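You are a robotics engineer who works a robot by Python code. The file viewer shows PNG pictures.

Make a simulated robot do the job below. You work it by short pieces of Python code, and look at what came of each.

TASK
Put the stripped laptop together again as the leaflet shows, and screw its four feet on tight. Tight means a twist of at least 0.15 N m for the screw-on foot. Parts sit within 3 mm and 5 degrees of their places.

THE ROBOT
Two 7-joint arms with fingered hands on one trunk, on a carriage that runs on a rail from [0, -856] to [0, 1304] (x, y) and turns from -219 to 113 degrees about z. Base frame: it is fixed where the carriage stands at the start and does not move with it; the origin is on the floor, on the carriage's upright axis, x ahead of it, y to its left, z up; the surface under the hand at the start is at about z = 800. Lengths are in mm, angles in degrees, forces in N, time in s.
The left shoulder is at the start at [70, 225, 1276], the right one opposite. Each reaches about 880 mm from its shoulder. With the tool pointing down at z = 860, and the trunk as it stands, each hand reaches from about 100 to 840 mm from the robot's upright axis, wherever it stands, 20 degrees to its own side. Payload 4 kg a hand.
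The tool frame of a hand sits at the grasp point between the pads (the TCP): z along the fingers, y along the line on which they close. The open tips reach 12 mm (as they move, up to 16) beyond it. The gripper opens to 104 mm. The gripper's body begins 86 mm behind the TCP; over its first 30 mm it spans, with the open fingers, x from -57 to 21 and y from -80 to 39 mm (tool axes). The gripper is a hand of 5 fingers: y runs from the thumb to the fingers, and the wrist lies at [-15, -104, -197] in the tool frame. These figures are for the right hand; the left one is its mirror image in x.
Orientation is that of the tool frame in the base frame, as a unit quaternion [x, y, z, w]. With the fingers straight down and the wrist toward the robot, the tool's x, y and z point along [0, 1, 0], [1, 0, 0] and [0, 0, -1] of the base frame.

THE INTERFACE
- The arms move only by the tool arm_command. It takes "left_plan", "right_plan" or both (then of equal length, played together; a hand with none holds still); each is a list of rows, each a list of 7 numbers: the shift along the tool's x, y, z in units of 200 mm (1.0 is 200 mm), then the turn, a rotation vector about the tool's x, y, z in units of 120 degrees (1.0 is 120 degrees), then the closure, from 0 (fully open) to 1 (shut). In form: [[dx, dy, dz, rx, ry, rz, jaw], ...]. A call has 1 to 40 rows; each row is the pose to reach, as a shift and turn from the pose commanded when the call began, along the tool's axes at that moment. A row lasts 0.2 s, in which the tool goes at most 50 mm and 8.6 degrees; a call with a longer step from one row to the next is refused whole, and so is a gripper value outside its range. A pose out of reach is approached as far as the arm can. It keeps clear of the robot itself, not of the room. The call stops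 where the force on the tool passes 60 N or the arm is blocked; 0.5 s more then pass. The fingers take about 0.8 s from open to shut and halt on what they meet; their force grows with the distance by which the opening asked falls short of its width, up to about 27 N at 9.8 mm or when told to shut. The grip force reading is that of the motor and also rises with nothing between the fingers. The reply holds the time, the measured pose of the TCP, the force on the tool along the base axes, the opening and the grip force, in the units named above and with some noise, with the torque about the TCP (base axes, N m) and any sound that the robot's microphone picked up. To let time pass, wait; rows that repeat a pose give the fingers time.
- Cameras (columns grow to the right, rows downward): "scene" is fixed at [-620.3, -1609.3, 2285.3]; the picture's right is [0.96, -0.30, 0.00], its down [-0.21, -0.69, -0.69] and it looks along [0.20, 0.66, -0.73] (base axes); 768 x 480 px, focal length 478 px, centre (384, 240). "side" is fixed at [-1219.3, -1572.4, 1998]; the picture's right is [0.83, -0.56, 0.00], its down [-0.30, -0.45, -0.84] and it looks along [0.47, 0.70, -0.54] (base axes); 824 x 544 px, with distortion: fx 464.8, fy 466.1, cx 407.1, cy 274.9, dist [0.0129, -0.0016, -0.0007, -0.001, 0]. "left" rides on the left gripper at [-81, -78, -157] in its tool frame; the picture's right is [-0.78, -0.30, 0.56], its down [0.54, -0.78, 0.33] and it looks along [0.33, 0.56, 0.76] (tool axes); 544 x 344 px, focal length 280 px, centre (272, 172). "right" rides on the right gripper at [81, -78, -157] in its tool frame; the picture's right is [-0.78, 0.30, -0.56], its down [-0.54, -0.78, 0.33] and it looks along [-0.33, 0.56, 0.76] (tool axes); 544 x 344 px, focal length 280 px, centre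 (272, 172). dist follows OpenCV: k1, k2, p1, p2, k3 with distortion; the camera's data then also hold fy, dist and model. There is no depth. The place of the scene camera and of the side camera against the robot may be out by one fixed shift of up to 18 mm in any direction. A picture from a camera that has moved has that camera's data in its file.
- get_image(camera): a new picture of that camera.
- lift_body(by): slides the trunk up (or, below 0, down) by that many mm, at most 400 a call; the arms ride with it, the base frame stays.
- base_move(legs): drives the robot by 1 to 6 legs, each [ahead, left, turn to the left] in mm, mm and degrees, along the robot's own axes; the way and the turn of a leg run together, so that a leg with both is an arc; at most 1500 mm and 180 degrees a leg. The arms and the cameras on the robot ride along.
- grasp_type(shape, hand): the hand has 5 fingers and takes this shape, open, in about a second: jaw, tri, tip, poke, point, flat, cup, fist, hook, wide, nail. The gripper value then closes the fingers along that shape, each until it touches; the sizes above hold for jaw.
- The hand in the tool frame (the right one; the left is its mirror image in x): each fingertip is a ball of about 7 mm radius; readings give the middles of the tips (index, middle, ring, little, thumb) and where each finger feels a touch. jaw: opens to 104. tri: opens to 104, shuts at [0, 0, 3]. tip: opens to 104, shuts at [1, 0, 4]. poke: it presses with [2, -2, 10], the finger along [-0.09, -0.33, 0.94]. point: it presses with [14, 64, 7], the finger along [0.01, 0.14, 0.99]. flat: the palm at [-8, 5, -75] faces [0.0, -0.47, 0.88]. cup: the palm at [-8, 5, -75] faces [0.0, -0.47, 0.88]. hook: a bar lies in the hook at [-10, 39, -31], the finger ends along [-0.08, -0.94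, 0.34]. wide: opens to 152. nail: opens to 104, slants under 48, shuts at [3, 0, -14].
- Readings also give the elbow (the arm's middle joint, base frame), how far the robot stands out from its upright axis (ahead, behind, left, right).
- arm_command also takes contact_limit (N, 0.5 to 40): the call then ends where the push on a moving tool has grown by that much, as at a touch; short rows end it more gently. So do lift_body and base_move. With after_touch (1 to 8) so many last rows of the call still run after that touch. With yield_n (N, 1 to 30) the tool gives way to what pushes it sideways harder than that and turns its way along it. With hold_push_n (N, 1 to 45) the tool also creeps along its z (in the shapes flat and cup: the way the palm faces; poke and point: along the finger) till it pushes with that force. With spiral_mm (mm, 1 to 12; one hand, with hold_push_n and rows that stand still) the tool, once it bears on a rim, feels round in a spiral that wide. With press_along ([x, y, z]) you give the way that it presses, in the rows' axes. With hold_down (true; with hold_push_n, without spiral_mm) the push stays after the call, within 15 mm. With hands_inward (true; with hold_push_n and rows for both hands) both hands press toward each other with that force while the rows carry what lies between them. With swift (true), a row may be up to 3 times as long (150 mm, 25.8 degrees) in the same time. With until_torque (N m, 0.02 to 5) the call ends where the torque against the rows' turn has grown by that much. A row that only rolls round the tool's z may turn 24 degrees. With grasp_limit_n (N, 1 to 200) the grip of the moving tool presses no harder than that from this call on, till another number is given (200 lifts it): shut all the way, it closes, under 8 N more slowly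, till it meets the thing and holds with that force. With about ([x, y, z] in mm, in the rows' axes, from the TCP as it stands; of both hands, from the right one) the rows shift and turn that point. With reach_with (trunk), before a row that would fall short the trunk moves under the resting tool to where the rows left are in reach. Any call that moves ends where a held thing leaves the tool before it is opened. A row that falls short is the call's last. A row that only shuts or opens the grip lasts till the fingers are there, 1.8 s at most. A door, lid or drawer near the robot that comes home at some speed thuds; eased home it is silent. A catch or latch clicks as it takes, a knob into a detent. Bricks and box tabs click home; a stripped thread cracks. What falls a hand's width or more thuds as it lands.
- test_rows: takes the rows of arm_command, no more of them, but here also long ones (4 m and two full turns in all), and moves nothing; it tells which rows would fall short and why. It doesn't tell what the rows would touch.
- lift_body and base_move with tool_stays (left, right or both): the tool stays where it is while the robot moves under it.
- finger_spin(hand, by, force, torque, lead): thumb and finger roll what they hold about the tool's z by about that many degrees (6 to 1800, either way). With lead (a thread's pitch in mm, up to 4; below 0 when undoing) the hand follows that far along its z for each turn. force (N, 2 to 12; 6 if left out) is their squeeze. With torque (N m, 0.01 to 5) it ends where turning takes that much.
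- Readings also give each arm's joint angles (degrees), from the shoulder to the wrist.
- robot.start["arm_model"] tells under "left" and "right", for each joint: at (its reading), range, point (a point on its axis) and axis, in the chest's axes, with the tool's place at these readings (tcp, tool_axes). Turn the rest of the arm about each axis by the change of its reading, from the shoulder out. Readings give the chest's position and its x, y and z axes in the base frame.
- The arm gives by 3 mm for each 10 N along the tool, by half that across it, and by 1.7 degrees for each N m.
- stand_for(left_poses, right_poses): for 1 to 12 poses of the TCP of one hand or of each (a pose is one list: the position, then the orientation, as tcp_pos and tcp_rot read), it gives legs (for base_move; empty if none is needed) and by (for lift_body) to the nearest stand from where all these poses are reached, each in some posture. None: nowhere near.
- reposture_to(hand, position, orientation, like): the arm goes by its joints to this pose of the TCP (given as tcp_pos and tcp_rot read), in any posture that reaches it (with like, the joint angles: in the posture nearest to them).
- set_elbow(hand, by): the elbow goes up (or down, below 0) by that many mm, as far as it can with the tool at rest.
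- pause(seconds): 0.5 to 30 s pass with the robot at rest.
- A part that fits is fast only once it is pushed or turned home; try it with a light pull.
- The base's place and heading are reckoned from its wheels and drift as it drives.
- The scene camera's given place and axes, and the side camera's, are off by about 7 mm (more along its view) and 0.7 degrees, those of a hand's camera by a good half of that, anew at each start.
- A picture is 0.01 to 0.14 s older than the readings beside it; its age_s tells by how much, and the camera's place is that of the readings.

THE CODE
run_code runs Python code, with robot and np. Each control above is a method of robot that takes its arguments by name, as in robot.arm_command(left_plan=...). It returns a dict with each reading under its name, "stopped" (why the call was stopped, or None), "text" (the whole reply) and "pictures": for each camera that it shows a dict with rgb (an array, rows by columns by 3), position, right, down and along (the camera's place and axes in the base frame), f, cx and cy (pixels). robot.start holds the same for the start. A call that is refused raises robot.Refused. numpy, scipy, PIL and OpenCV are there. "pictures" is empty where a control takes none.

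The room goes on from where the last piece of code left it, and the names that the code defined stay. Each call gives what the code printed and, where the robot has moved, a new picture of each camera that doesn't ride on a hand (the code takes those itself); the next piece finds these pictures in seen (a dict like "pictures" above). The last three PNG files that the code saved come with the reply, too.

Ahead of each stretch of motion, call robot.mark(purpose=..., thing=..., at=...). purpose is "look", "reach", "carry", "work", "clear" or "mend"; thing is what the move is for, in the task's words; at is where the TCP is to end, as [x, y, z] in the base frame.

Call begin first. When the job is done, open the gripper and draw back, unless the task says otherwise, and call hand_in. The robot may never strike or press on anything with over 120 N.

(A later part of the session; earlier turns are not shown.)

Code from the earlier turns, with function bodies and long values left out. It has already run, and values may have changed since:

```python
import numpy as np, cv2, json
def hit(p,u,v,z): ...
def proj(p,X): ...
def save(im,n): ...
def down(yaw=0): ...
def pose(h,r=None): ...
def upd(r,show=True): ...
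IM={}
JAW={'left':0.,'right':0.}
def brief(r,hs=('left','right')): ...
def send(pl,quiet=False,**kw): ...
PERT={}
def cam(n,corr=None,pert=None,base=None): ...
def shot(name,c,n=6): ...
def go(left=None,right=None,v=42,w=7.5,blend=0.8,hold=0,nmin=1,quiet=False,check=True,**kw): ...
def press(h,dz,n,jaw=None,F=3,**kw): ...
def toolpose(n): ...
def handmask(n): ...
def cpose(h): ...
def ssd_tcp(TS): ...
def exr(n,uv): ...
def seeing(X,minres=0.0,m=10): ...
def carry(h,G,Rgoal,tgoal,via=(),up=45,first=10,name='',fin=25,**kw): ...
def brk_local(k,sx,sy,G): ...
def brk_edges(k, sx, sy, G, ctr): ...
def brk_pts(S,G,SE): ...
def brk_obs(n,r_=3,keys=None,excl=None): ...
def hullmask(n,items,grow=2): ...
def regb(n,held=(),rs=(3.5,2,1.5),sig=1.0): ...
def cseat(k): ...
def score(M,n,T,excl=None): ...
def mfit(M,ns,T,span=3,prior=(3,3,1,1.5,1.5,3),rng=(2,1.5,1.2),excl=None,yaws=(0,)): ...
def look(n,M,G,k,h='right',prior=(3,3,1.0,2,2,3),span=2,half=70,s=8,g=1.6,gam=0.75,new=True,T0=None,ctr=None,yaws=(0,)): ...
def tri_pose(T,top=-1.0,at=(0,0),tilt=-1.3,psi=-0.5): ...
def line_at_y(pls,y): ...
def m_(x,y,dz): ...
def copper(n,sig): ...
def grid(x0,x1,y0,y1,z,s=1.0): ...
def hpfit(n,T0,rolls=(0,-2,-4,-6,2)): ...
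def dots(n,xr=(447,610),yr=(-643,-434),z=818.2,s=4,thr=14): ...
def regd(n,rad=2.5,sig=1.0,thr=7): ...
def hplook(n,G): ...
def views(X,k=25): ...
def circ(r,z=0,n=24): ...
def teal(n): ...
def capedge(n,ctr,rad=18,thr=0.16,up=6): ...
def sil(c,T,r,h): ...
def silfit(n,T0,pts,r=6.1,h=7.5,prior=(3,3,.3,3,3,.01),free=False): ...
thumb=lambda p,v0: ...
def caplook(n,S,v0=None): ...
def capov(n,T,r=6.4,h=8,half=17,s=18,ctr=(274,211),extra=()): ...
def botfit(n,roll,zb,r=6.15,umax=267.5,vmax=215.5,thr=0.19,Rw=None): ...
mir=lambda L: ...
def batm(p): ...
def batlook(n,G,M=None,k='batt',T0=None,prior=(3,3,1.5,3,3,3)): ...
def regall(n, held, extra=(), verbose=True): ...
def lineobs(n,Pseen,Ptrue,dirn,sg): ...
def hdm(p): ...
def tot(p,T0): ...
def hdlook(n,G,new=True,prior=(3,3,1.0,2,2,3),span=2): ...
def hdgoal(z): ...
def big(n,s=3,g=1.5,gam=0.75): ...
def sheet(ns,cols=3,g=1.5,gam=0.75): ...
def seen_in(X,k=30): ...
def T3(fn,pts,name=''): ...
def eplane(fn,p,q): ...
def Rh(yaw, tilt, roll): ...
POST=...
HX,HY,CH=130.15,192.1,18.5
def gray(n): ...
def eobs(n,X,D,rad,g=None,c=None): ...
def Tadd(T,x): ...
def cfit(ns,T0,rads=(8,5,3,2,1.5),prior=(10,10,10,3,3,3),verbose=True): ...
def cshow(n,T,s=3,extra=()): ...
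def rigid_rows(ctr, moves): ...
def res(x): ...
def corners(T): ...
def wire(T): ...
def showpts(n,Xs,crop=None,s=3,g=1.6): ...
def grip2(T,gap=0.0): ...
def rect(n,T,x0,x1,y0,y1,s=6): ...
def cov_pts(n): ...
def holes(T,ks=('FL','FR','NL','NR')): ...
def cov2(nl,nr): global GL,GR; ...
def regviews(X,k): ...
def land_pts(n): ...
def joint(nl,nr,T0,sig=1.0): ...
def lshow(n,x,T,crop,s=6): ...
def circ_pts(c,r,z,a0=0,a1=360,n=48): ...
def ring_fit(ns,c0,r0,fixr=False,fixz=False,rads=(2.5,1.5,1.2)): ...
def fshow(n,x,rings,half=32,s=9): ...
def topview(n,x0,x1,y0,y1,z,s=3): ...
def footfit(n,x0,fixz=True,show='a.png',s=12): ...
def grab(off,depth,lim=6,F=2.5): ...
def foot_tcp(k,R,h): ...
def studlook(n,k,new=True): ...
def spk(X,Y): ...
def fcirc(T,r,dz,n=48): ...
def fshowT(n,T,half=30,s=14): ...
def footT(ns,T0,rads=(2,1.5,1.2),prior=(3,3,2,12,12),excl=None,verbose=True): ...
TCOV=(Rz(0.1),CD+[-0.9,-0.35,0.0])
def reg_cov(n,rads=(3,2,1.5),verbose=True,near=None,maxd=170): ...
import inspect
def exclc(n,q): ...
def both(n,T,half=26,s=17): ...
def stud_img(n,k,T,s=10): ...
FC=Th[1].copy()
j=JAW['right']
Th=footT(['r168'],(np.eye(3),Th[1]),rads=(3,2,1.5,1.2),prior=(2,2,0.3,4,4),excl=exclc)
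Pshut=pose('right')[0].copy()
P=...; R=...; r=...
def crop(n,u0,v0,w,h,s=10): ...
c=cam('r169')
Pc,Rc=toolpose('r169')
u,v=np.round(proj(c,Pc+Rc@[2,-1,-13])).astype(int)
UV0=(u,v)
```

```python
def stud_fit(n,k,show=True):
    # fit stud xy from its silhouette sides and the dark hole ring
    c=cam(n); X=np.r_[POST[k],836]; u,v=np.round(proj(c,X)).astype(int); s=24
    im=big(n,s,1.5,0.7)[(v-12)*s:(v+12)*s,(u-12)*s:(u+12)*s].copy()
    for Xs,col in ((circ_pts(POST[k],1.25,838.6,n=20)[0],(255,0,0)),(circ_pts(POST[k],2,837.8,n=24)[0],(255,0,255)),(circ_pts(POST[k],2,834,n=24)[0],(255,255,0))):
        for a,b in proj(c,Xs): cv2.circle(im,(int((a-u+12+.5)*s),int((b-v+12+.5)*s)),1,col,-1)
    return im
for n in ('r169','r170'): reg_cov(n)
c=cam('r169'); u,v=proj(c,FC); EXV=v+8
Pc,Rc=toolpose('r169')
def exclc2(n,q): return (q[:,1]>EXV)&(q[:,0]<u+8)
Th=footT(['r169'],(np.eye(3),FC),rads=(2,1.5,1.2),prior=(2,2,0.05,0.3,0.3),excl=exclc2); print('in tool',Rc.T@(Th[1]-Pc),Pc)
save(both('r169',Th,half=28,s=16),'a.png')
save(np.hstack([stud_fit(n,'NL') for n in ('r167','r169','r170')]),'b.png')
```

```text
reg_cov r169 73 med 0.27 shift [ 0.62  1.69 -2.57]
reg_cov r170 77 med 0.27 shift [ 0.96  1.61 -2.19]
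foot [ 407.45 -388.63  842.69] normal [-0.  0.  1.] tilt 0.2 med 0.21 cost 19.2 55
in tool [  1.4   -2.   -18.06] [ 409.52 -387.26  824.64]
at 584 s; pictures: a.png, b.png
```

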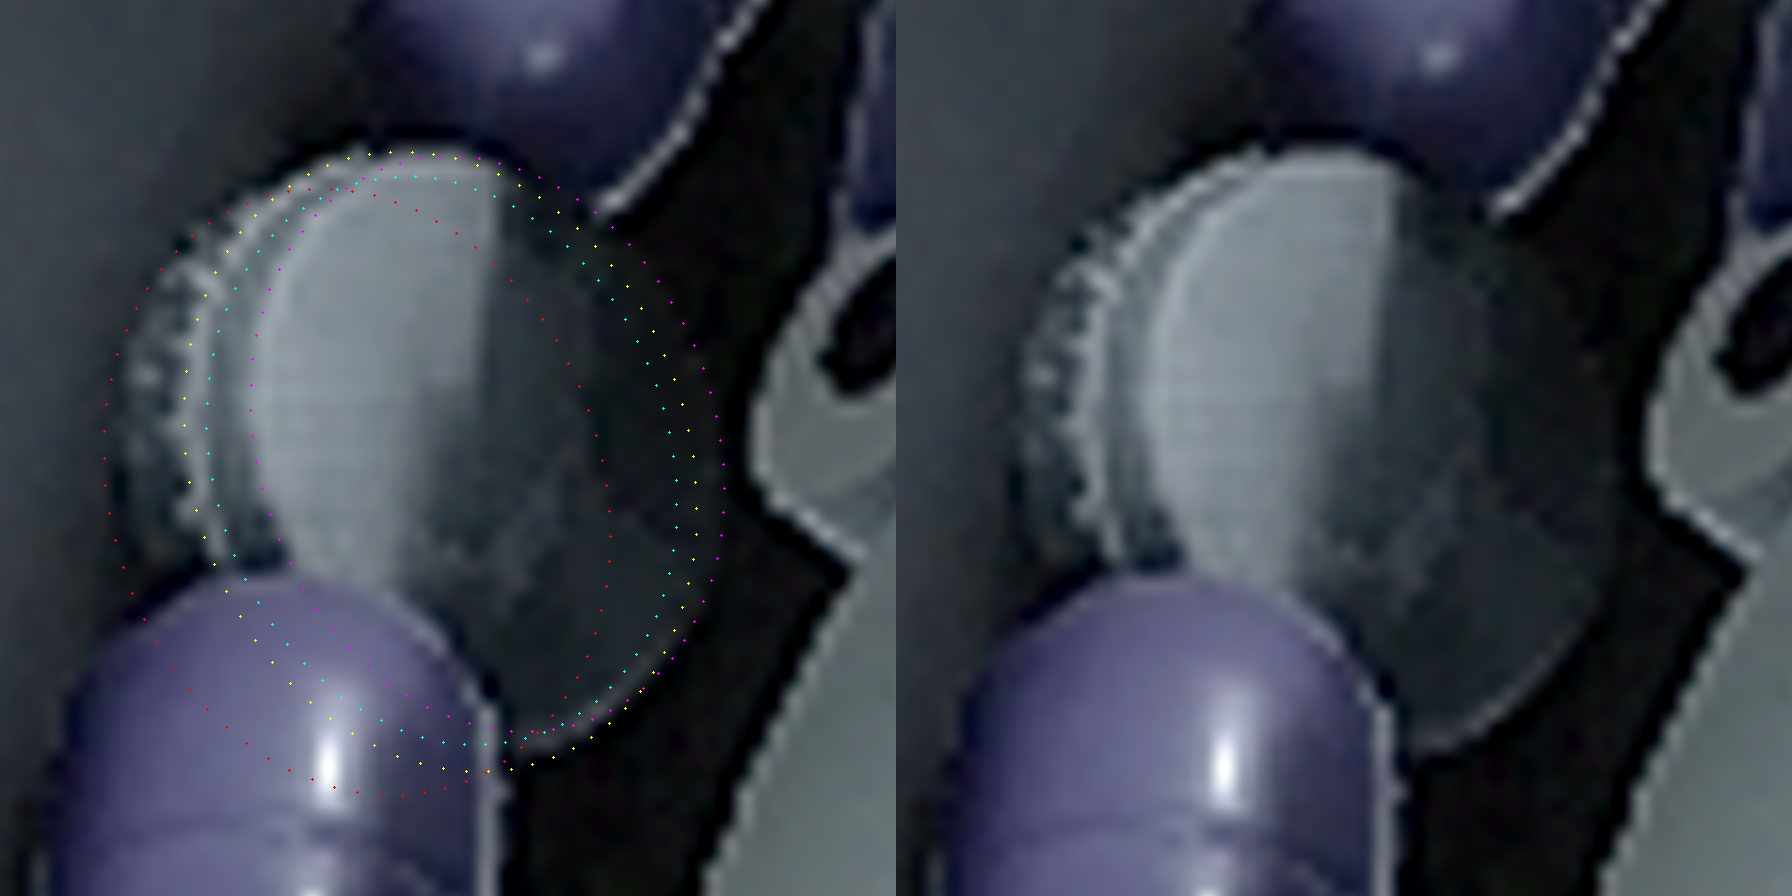

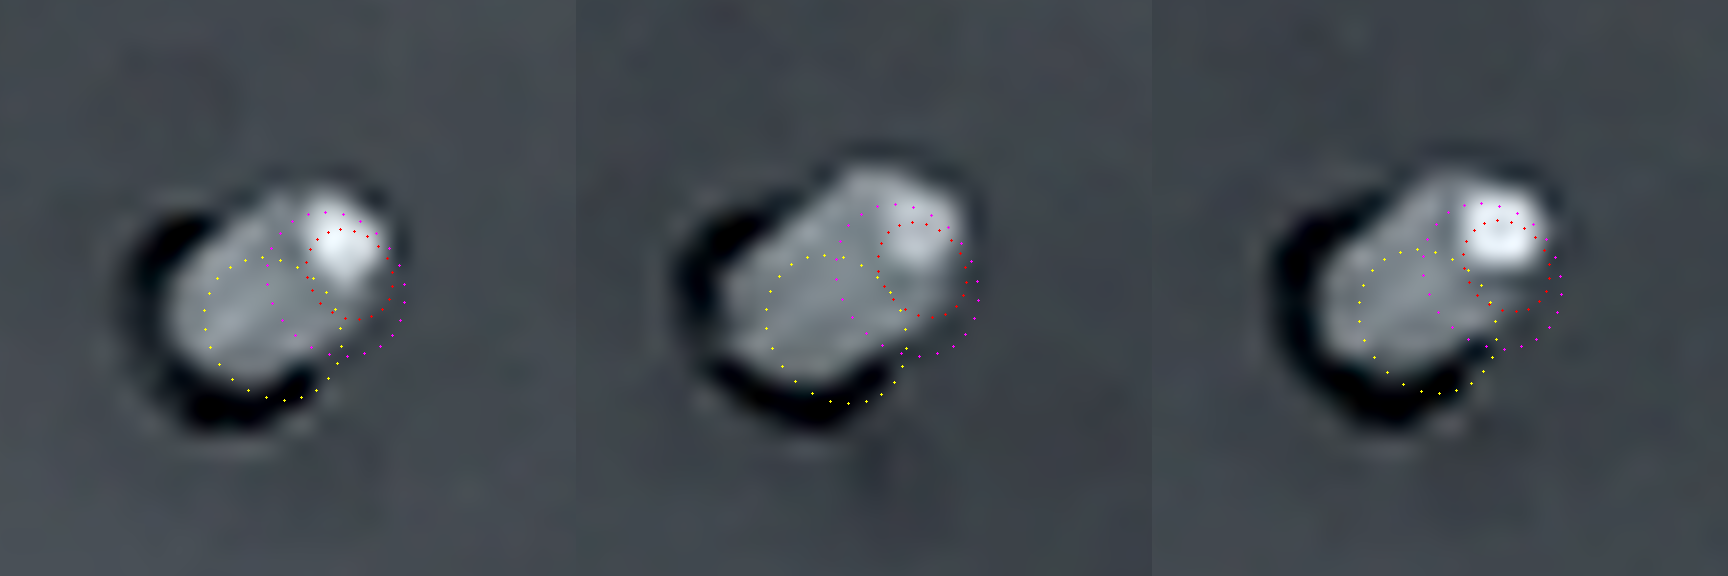

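```python
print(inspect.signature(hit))
c=cam('r169'); uv=proj(c,np.r_[POST['NL'],838.6])+[-0.65,-1.4]
def hitz(c,uv,z):
    d=c['along']+c['right']*(uv[0]-c['cx'])/c['f']+c['down']*(uv[1]-c['cy'])/c['f']
    X=c['position']+d*(z-c['position'][2])/d[2]
    for _ in range(4):
        J=np.stack([proj(c,X+[1,0,0])-proj(c,X),proj(c,X+[0,1,0])-proj(c,X)],1); X=X+np.r_[np.linalg.solve(J,uv-proj(c,X)),0]
    return X
S=hitz(c,uv,838.6); print(S, S-Th[1])
Pt=Pshut+np.r_[(S-Th[1])[:2],4.6+3.5]; print(Pshut,Pt)
P,R=pose('right'); robot.mark(purpose='carry',thing='screw-on foot',at=(Pt-[0,0,4]).round(1).tolist())
r=go(right=[(np.r_[Pt[:2]+[5,-4],836],down(70.3),1.0,14),(Pt,down(70.3),1.0,6)])
shot('r171','right',4); reg_cov('r171'); Pc2,Rc2=toolpose('r171'); Pc,Rc=toolpose('r169')
g=Rc.T@(Th[1]-Pc); print('foot top now',Pc2+Rc2@g,'stud',S, 'reading err',pose('right')[0]-Pt)
save(np.hstack([crop(n,UV0[0]-35,UV0[1]-40,70,80,12) for n in ('r169','r171')]),'a.png')
```

```text
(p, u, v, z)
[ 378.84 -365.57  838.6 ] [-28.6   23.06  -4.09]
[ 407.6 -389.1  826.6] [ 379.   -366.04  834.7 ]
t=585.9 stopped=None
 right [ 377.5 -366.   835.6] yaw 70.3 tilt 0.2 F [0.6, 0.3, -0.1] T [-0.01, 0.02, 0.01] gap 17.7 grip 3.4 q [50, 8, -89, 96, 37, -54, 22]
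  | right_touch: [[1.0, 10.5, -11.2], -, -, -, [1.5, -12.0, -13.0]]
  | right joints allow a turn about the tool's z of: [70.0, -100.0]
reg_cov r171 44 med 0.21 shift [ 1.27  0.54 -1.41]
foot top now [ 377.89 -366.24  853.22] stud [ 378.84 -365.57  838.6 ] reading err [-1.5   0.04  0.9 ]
at 587 s; pictures: scene, side, a.png
```

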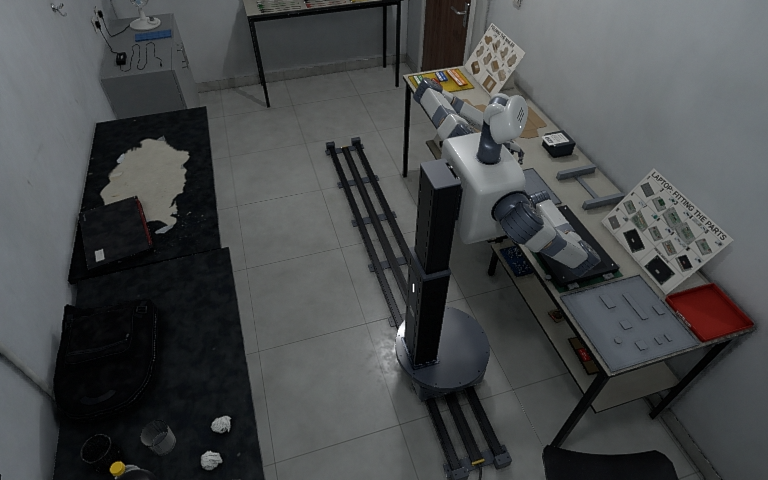

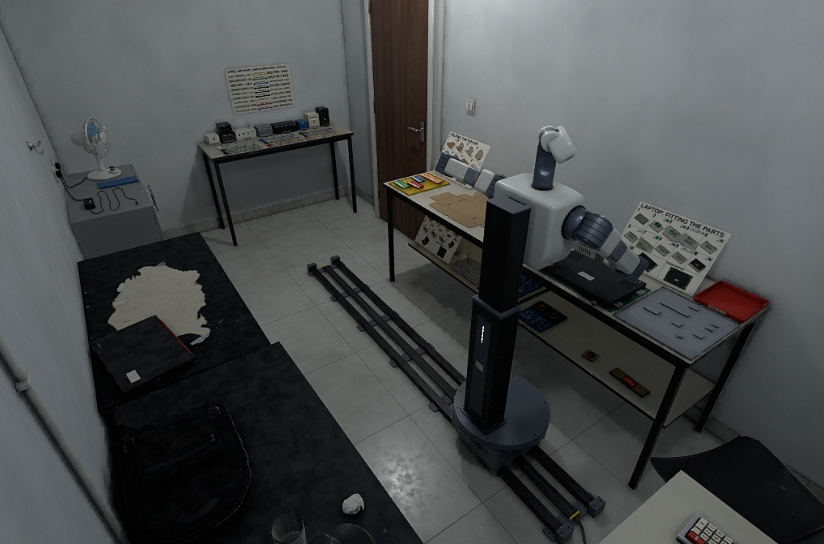

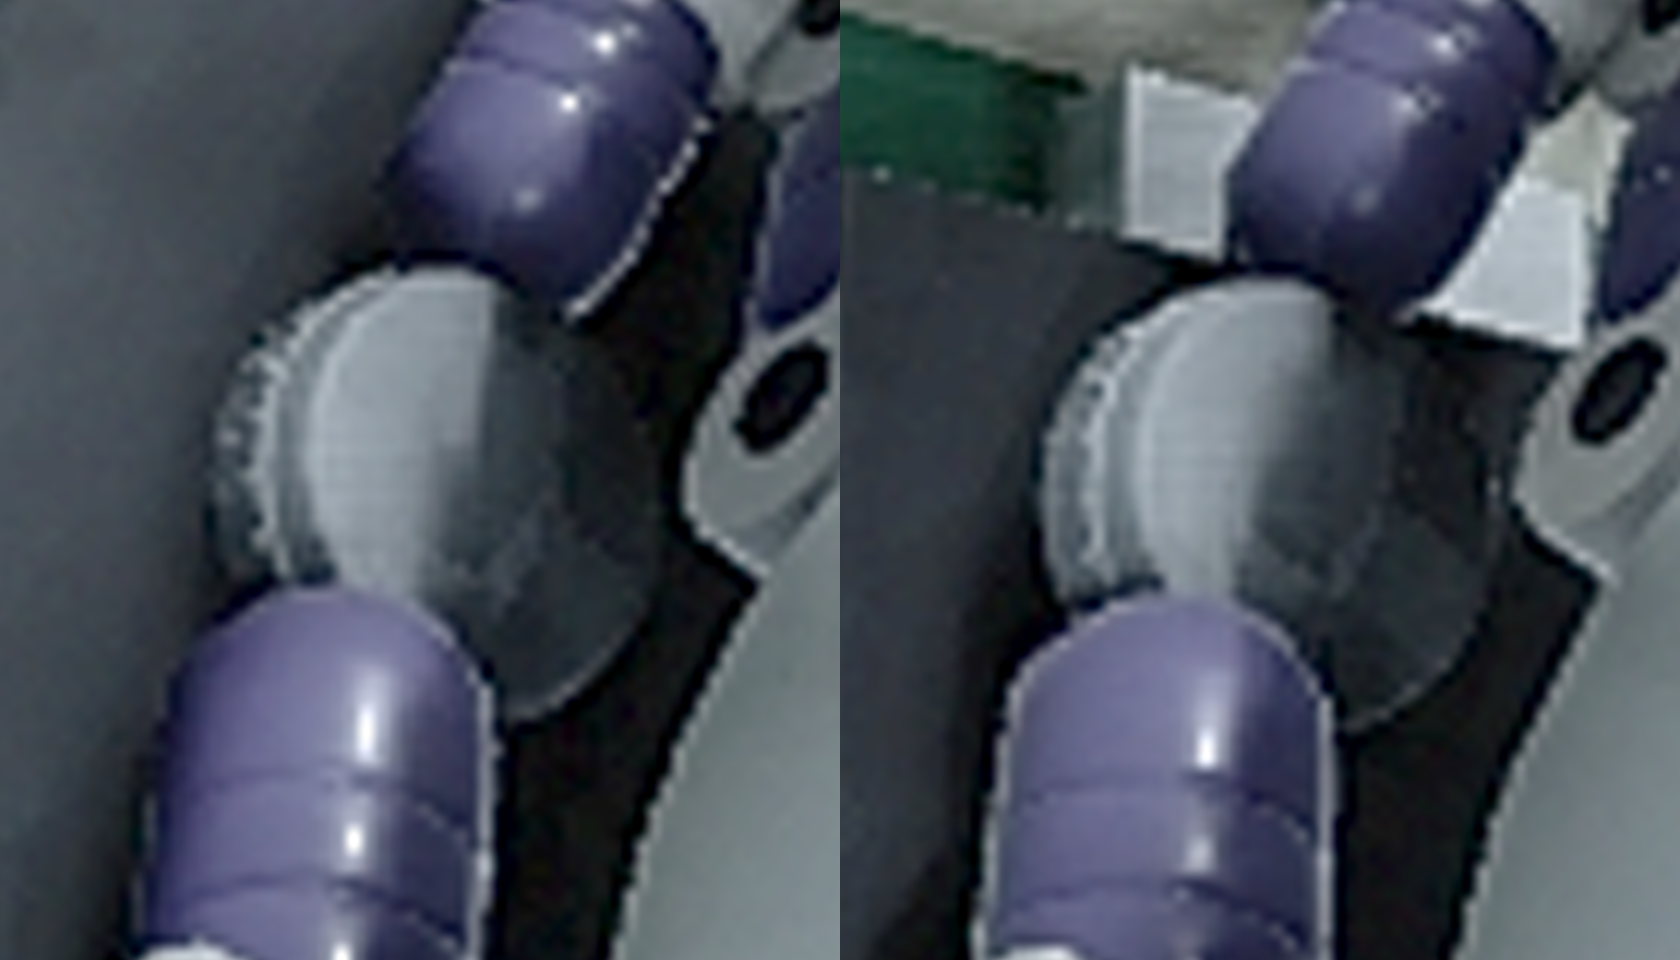

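```python
def cam0(n): return cam(n,pert=np.zeros(6))
def edge_off(n,k,span=(3,45)):
    # place of the cover's two top edges near corner k as the unregistered camera sees them
    c=cam0(n); sx=-1 if k[0]=='N' else 1; sy=1 if k[1]=='L' else -1
    C=TCOV[0]@[sx*HX,sy*HY,0]+TCOV[1]; out=[]; cr=cam(n); hm=cv2.dilate(handmask(n).astype(np.uint8),np.ones((5,5),np.uint8))>0; Pc,Rc=toolpose(n)
    for ax,D in ((0,TCOV[0]@[0,-sy,0]),(1,TCOV[0]@[-sx,0,0])):
        X=C+np.arange(*span,1.0)[:,None]*D; uv=proj(cr,X)
        m=~hm[np.clip(uv[:,1].astype(int),0,343),np.clip(uv[:,0].astype(int),0,543)]&(np.linalg.norm(uv-proj(cr,Pc+Rc@[2,-1,-13]),axis=1)>24)
        X=X[m]
        if len(X)<3: out.append(np.nan); continue
        q,nn,ok=eobs(n,X,np.tile(D,(len(X),1)),2.0,c=cr); Hh=np.array([hitz(c,a,834) for a in q[ok]]); e=(Hh-X[ok])[:,ax]
        out.append(np.median(e)); print(n,ax,len(e),'%.2f +- %.2f'%(np.median(e),np.median(np.abs(e-np.median(e)))))
    return np.array(out)
E={n:edge_off(n,'NL') for n in ('r167','r169','r170','r171')}
def tp0(n):
    x=PERT.pop(n,None); o=toolpose(n)
    if x is not None: PERT[n]=x
    return o
P0,R0=tp0('r169'); P1,R1=tp0('r171')
c=cam0('r169'); F0=hitz(c,proj(cam('r169'),Th[1]),842.7); S0=hitz(c,proj(cam('r169'),S),838.6); g0=R0.T@(F0-P0); print('foot in tool',g0)
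print('foot now',P1+R1@g0,'stud now',S0[:2]+E['r171']-E['r169'])
```

```text
r167 0 42 0.22 +- 0.07
r167 1 41 -0.67 +- 0.11
r169 0 42 0.23 +- 0.10
r169 1 42 -0.31 +- 0.10
r170 0 42 -0.41 +- 0.07
r170 1 42 -0.61 +- 0.09
r171 0 42 -0.17 +- 0.11
r171 1 17 -0.43 +- 0.16
foot in tool [  0.04  -0.6  -15.6 ]
foot now [ 378.26 -365.91  852.09] stud now [ 378.88 -366.08]
at 587 s; pictures: none, as the robot has not moved
```

```python
P,R=pose('right'); d=R.T@np.array([0.75,0.2,0])
r=send({'right_plan':[[d[0]/200,d[1]/200,z/200,0,0,0,1] for z in (2,3,4,5,6,7,8,9)]},contact_limit=1.5)
print(pose('right')[0]-Pshut)
shot('r172','right',4); reg_cov('r172'); E['r172']=edge_off('r172','NL'); P1,R1=tp0('r172')
print('foot now',P1+R1@g0,'stud now',S0[:2]+E['r172']-E['r169'])
save(np.hstack([crop(n,UV0[0]-35,UV0[1]-40,70,80,12) for n in ('r171','r172')]),'a.png')
```

```text
t=590.3 stopped=stopped in row 5 (right hand): the force on the tool changed by as much as was asked; the commanded pose now lies on the row's line, as far along as the tool got
 right [ 379.1 -366.2  831.4] yaw 70.3 tilt 0.2 F [-1.0, -1.0, -0.9] T [0.04, 0.01, 0.05] gap 17.8 grip 3.7 q [50, 8, -89, 95, 37, -54, 22]
  | right_touch: [[0.0, 9.9, -9.9], -, -, -, [-0.6, -12.4, -11.1]]
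  | right joints allow a turn about the tool's z of: [70.0, -100.0]
  | stopped in row 5 (right hand): the force on the tool changed by as much as was asked; the commanded pose now lies on the row's line, as far along as the tool got
[-28.5  22.9   4.8]
reg_cov r172 44 med 0.16 shift [ 0.34 -0.1  -0.5 ]
r172 0 42 0.64 +- 0.16
r172 1 15 -0.11 +- 0.08
foot now [ 379.08 -365.99  848.63] stud now [ 379.69 -365.75]
at 591 s; pictures: scene, side, a.png
```

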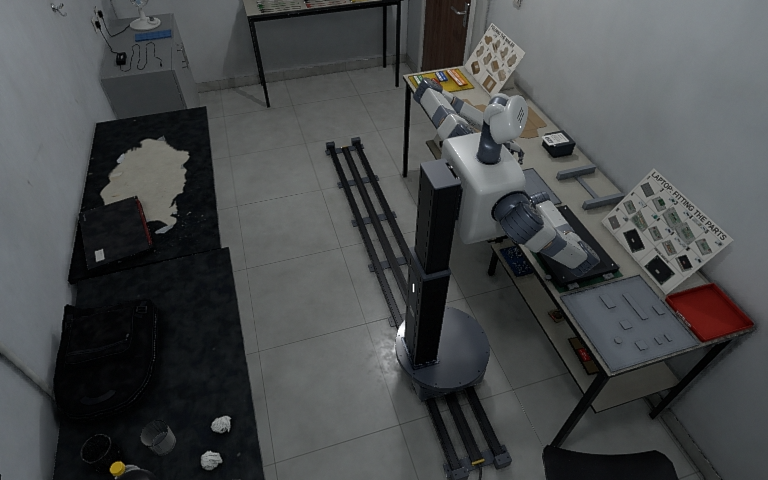

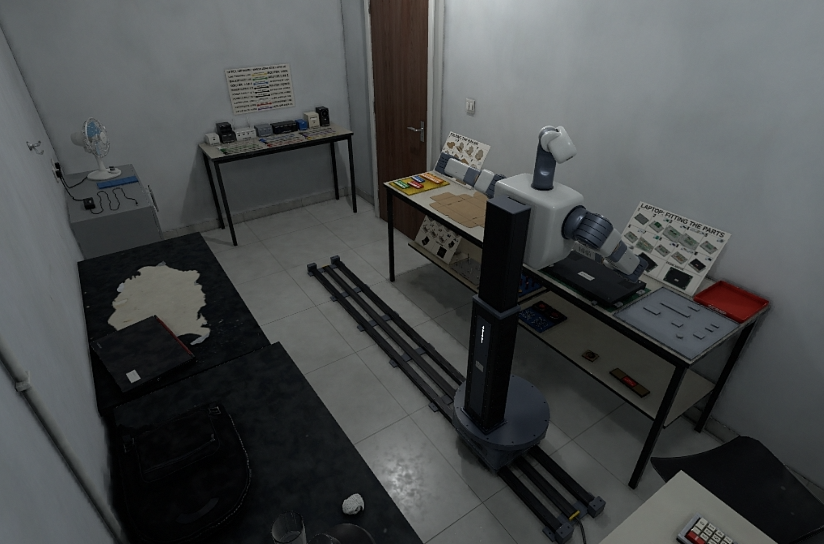

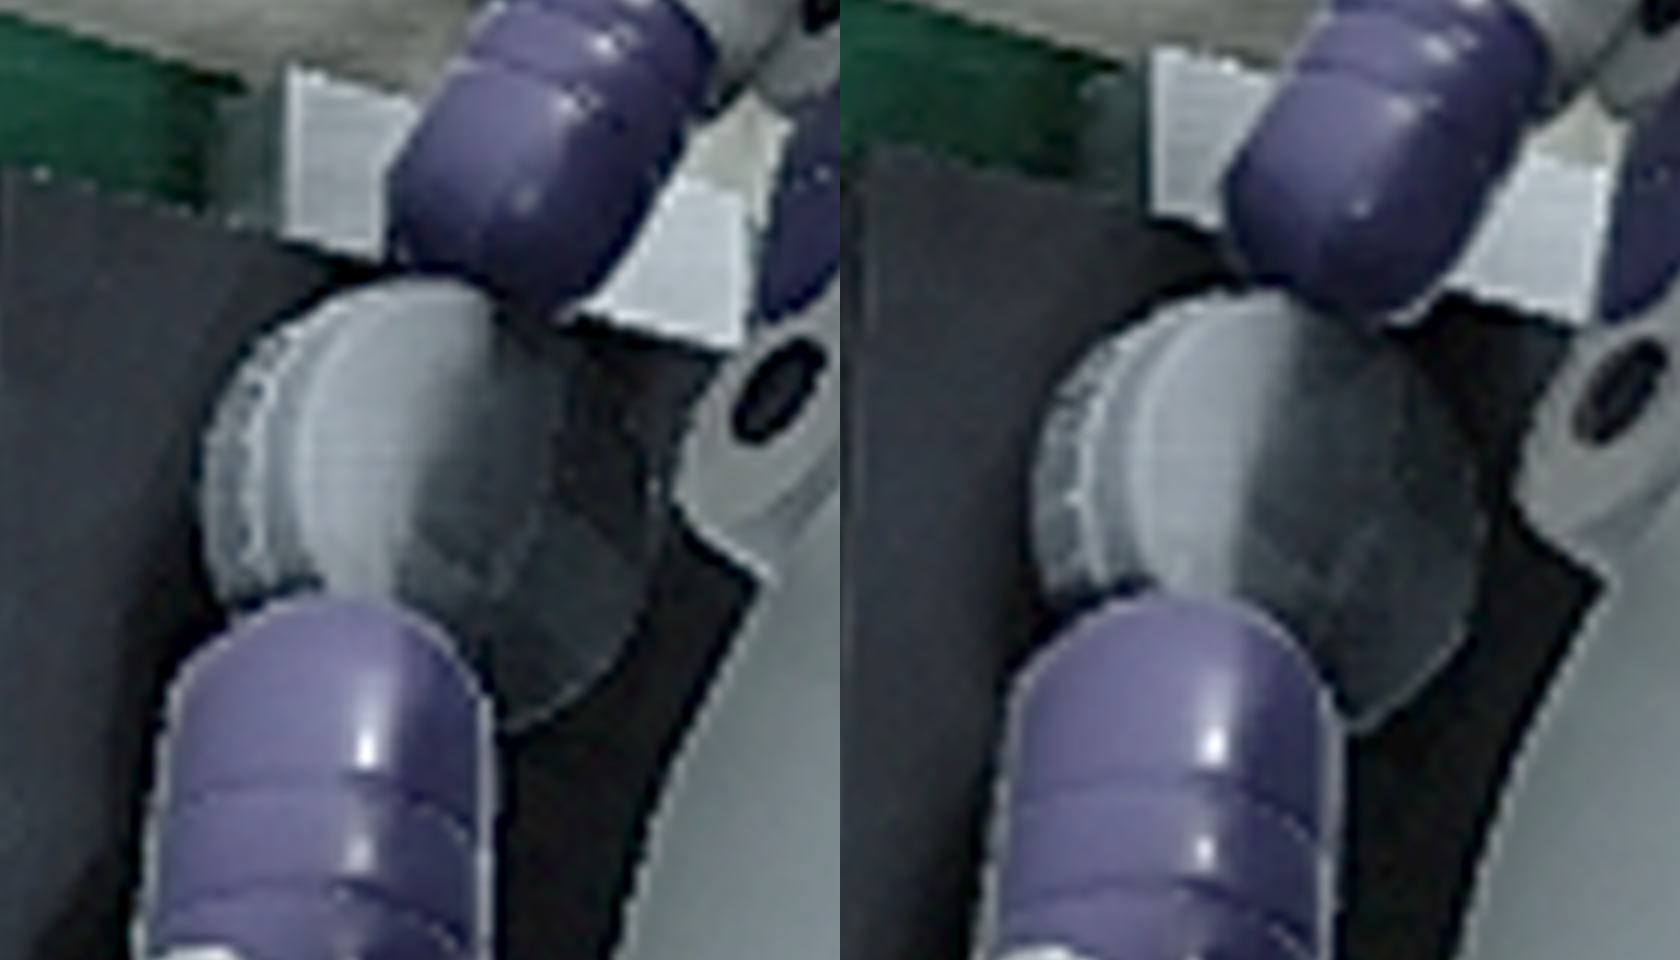

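```python
r=robot.pause(seconds=0.6); upd(r,False); brief(r,['right']); print(r['right_fingertips'])
shot('r173','right',6)
def inhand_fit(n,g,prior=(1.5,1.5,1.5,6,6),show=None):
    Pc,Rc=tp0(n); x=PERT.pop(n,None); c=cam(n); u,v=proj(c,Pc+Rc@g)
    T=footT([n],(Rc@np.diag([1,-1,-1.]),Pc+Rc@g),rads=(2,1.5,1.2),prior=prior,excl=lambda n,q:(q[:,1]>v+8)&(q[:,0]<u+8),verbose=False)
    im=both(n,T,half=28,s=16) if show else None
    if x is not None: PERT[n]=x
    print(n,'in tool',(Rc.T@(T[1]-Pc)).round(2),(Rc.T@T[0][:,2]).round(3))
    if show: save(im,show)
    return T
for n in ('r169','r170','r171','r172'): inhand_fit(n,g0,prior=(1.5,1.5,0.05,6,6))
T=inhand_fit('r173',g0,prior=(1.5,1.5,0.05,6,6),show='a.png')
```

```text
t=593.9 stopped=None
 right [ 379.3 -366.3  831.8] yaw 70.3 tilt 0.2 F [-1.1, -1.8, -0.2] T [0.03, -0.01, -0.01] gap 16.7 grip 6.7 q [50, 8, -89, 95, 36, -54, 22]
  | left_mean force: [0.19, 0.09, 0.05]
  | right_mean force: [-1.08, -1.78, -0.91]
  | right_touch: [[-1.3, 10.0, -8.9], -, -, -, [-0.8, -11.9, -9.0]]
[[3.2, 14.8, -12.9], [-8.9, -2.1, -58.9], [-24.8, -4.6, -65.0], [-37.0, -4.5, -70.3], [2.3, -16.9, -14.4]]
r169 in tool [  0.13  -0.31 -15.6 ] [ 0.06  0.01 -1.  ]
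r170 in tool [  0.22  -0.29 -15.6 ] [ 0.07  0.01 -1.  ]
r171 in tool [  0.36  -1.07 -15.6 ] [ 0.08 -0.05 -0.99]
r172 in tool [  0.77  -2.07 -15.6 ] [ 0.04  0.04 -1.  ]
r173 in tool [  1.05  -2.17 -15.6 ] [ 0.02  0.03 -1.  ]
at 595 s; pictures: scene, side, a.png
```

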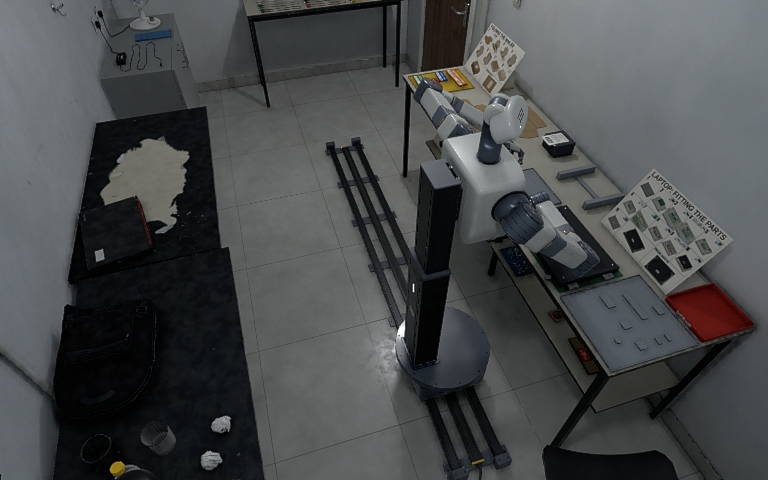

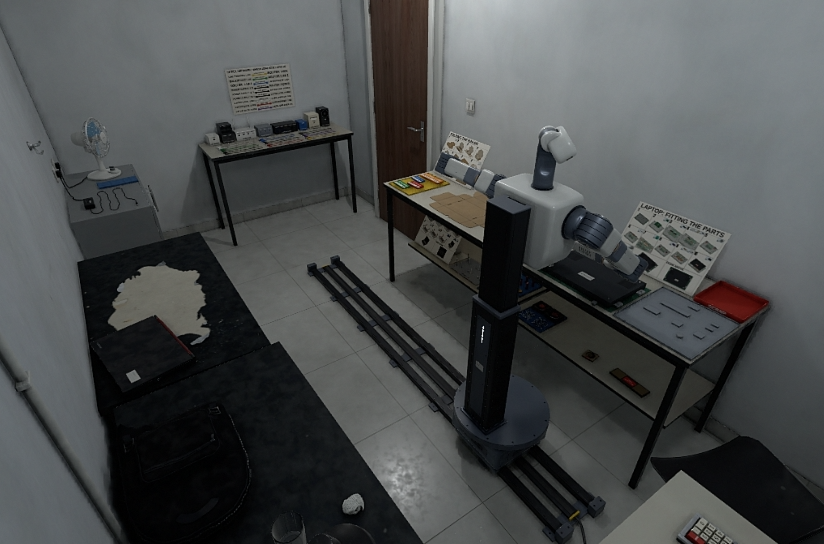

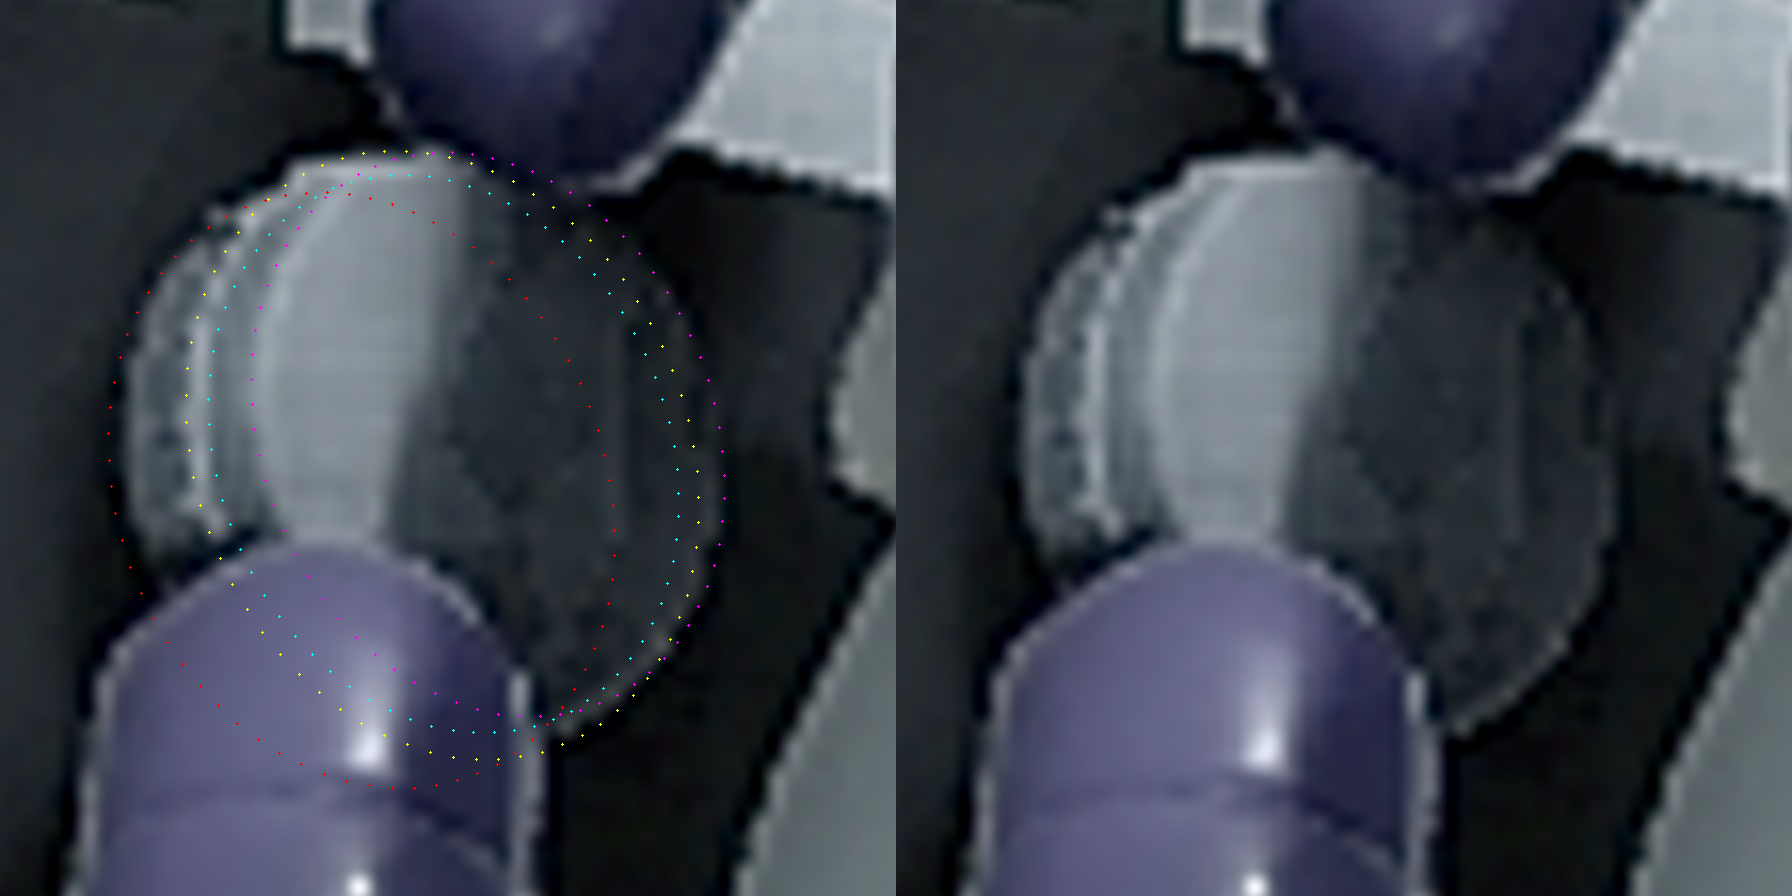

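```python
P,R=pose('right'); robot.mark(purpose='work',thing='screw-on foot',at=(P+[-0.4,-0.7,-4]).round(1).tolist())
d=R.T@np.array([-0.4,-0.7,-1.8])
r=send({'right_plan':[[d[0]/200,d[1]/200,d[2]/200,0,0,0,1]]})
r=robot.finger_spin(hand='right',by=720,force=6,torque=0.2,lead=0.7); upd(r,False); brief(r,['right']); print(r['right_fingertips'])
shot('r174','right',5); reg_cov('r174'); E['r174']=edge_off('r174','NL')
save(np.hstack([crop(n,UV0[0]-35,UV0[1]-40,70,80,12) for n in ('r173','r174')]),'a.png')
```

```text
t=595.9 stopped=None
 right [ 379.2 -366.4  831.6] yaw 70.2 tilt 0.3 F [-0.5, -2.4, 3.4] T [0.04, -0.03, -0.02] gap 16.8 grip 7.2 q [49, 8, -89, 95, 36, -54, 22]
  | right_touch: [[-0.4, 10.0, -8.6], -, -, -, [-1.2, -12.3, -9.1]]
  | right joints allow a turn about the tool's z of: [70.0, -100.0]
t=637.9 stopped=None
 right [ 379.2 -365.3  827.8] yaw 70.3 tilt 0.1 F [-0.1, -0.9, -0.7] T [0.0, 0.0, -0.06] gap 23.6 grip 0.0 q [49, 8, -89, 95, 36, -54, 22]
  | fingers rolled: 720.0
  | strokes: 21
[[8.3, 20.2, -12.6], [-9.3, -3.3, -50.5], [-25.3, -4.4, -58.8], [-36.9, -7.2, -65.4], [-2.4, -18.4, -14.7]]
reg_cov r174 44 med 0.16 shift [ 0.55  0.4  -0.96]
r174 0 42 0.34 +- 0.14
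r174 1 15 -0.42 +- 0.11
at 639 s; pictures: scene, side, a.png
```

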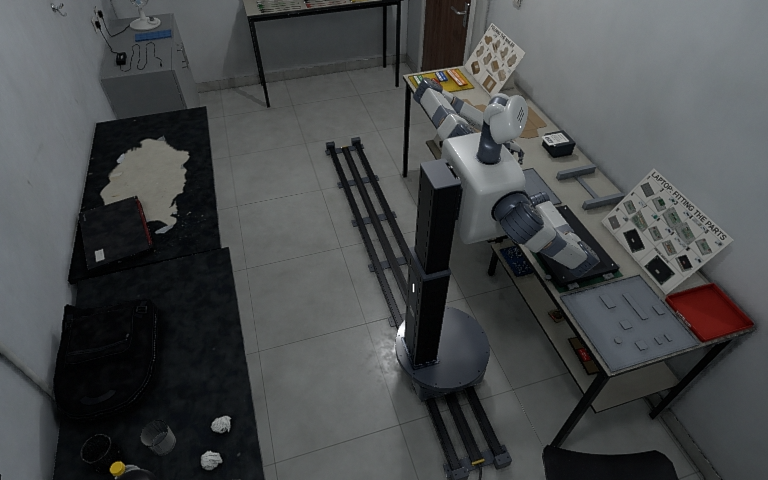

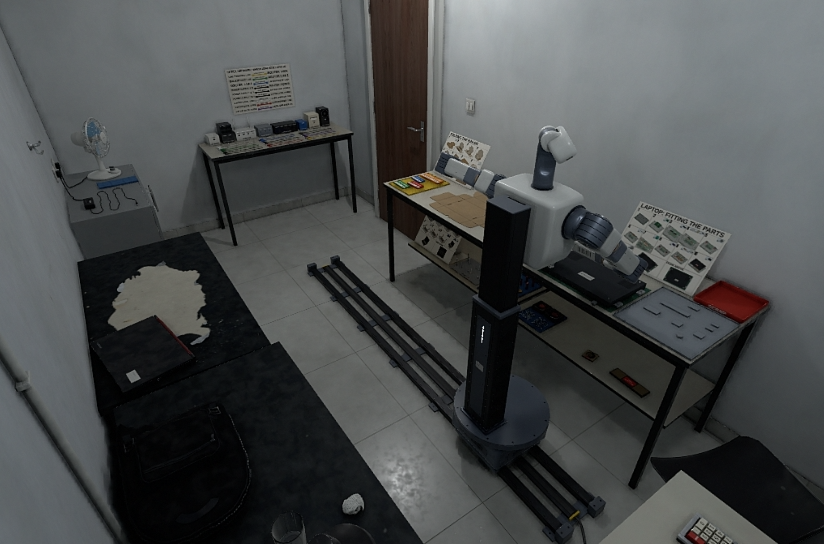

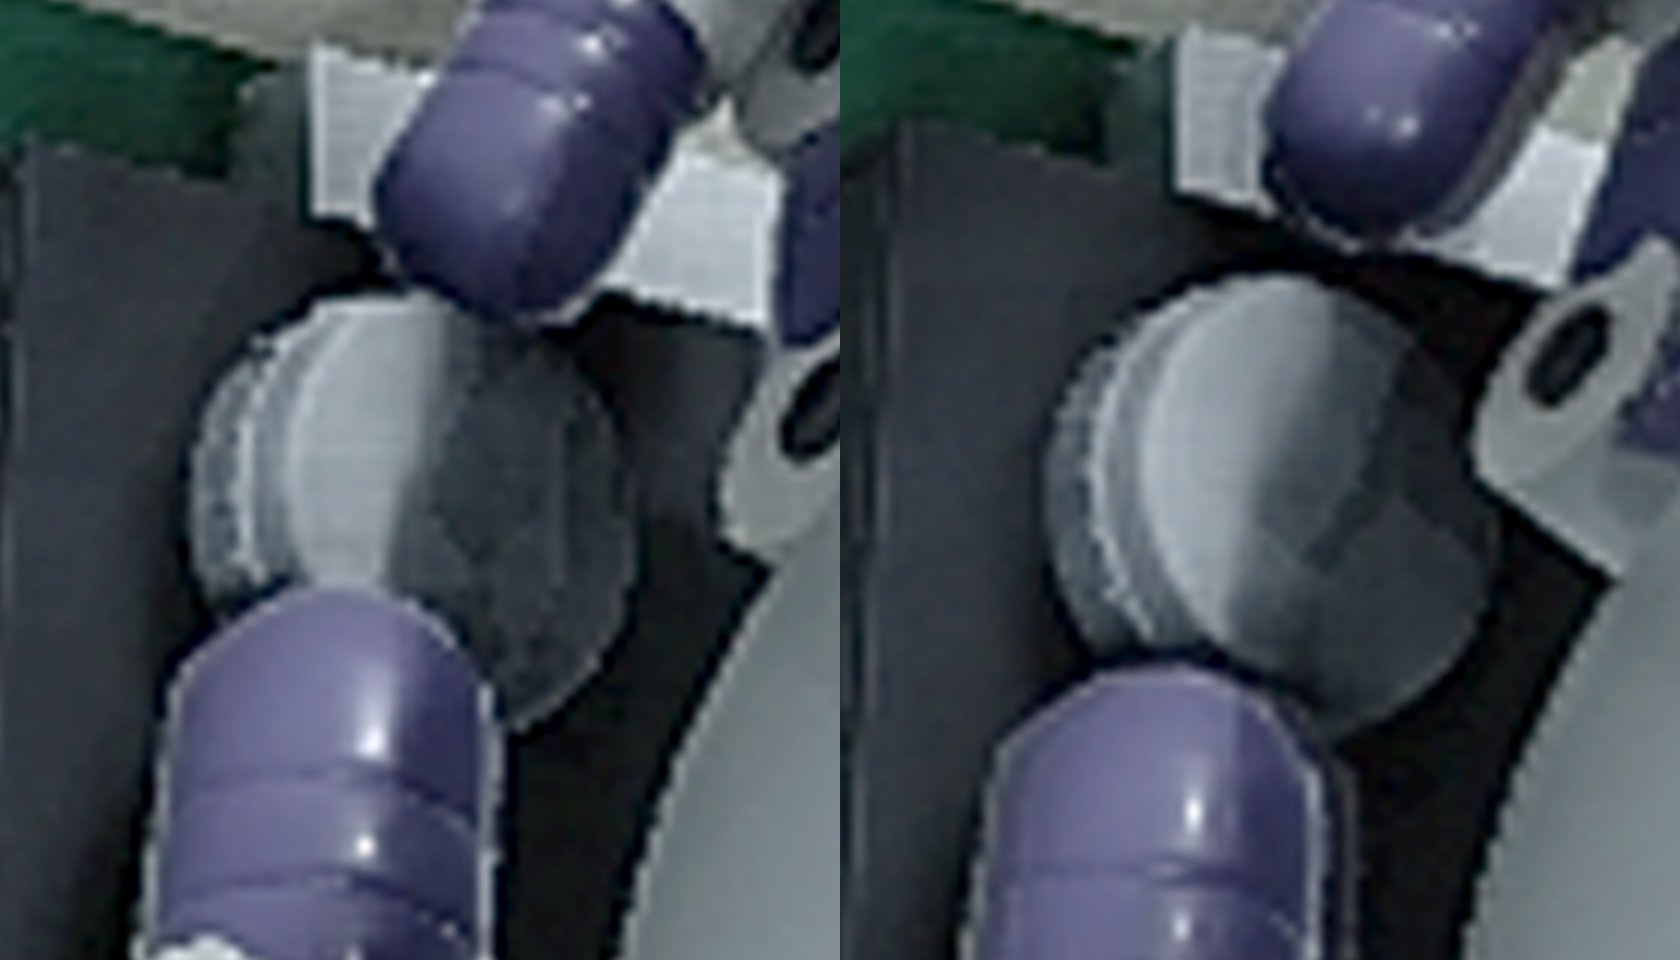

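```python
shot('r175','right',6); reg_cov('r175'); E['r175']=edge_off('r175','NL'); brief(IM['r175']['state'],['right']) if False else print(IM['r175']['state']['right_tcp_pos'],IM['r175']['state']['right_fingertips'],IM['r175']['state']['right_finger_gap'])
def foot_h(n,Sxy,g=g0):
    T=inhand_fit(n,g,prior=(1.5,1.5,0.05,0.5,0.5)); c=cam0(n); C=c['position']; d=T[1]-C
    t=((Sxy-C[:2])@d[:2])/(d[:2]@d[:2]); X=C+t*d; print('  top z %.2f  gap %.2f  miss %s'%(X[2],X[2]-842.7,(X[:2]-Sxy).round(2))); return X
for n in ('r172','r174','r175'): foot_h(n,S0[:2]+E[n]-E['r169'])
T=inhand_fit('r175',g0,prior=(1.5,1.5,0.05,5,5),show='a.png')
```

```text
reg_cov r175 44 med 0.20 shift [ 0.59  0.46 -1.19]
r175 0 42 0.35 +- 0.14
r175 1 15 -0.37 +- 0.12
[379.2, -365.3, 827.8] [[8.3, 20.2, -12.6], [-9.3, -3.3, -50.5], [-25.3, -4.4, -58.8], [-36.9, -7.2, -65.4], [-2.4, -18.4, -14.7]] 23.6
r172 in tool [  0.75  -2.22 -15.6 ] [ 0.01  0.   -1.  ]
  top z 845.70  gap 3.00  miss [ 0.26 -0.53]
r174 in tool [  0.24  -1.12 -15.6 ] [ 0.01 -0.   -1.  ]
  top z 843.83  gap 1.13  miss [ 0.11 -0.22]
r175 in tool [  0.3   -1.05 -15.6 ] [ 0.01 -0.   -1.  ]
  top z 843.84  gap 1.14  miss [ 0.11 -0.22]
r175 in tool [  0.25  -0.95 -15.6 ] [ 0.05  0.01 -1.  ]
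at 642 s; pictures: a.png
```

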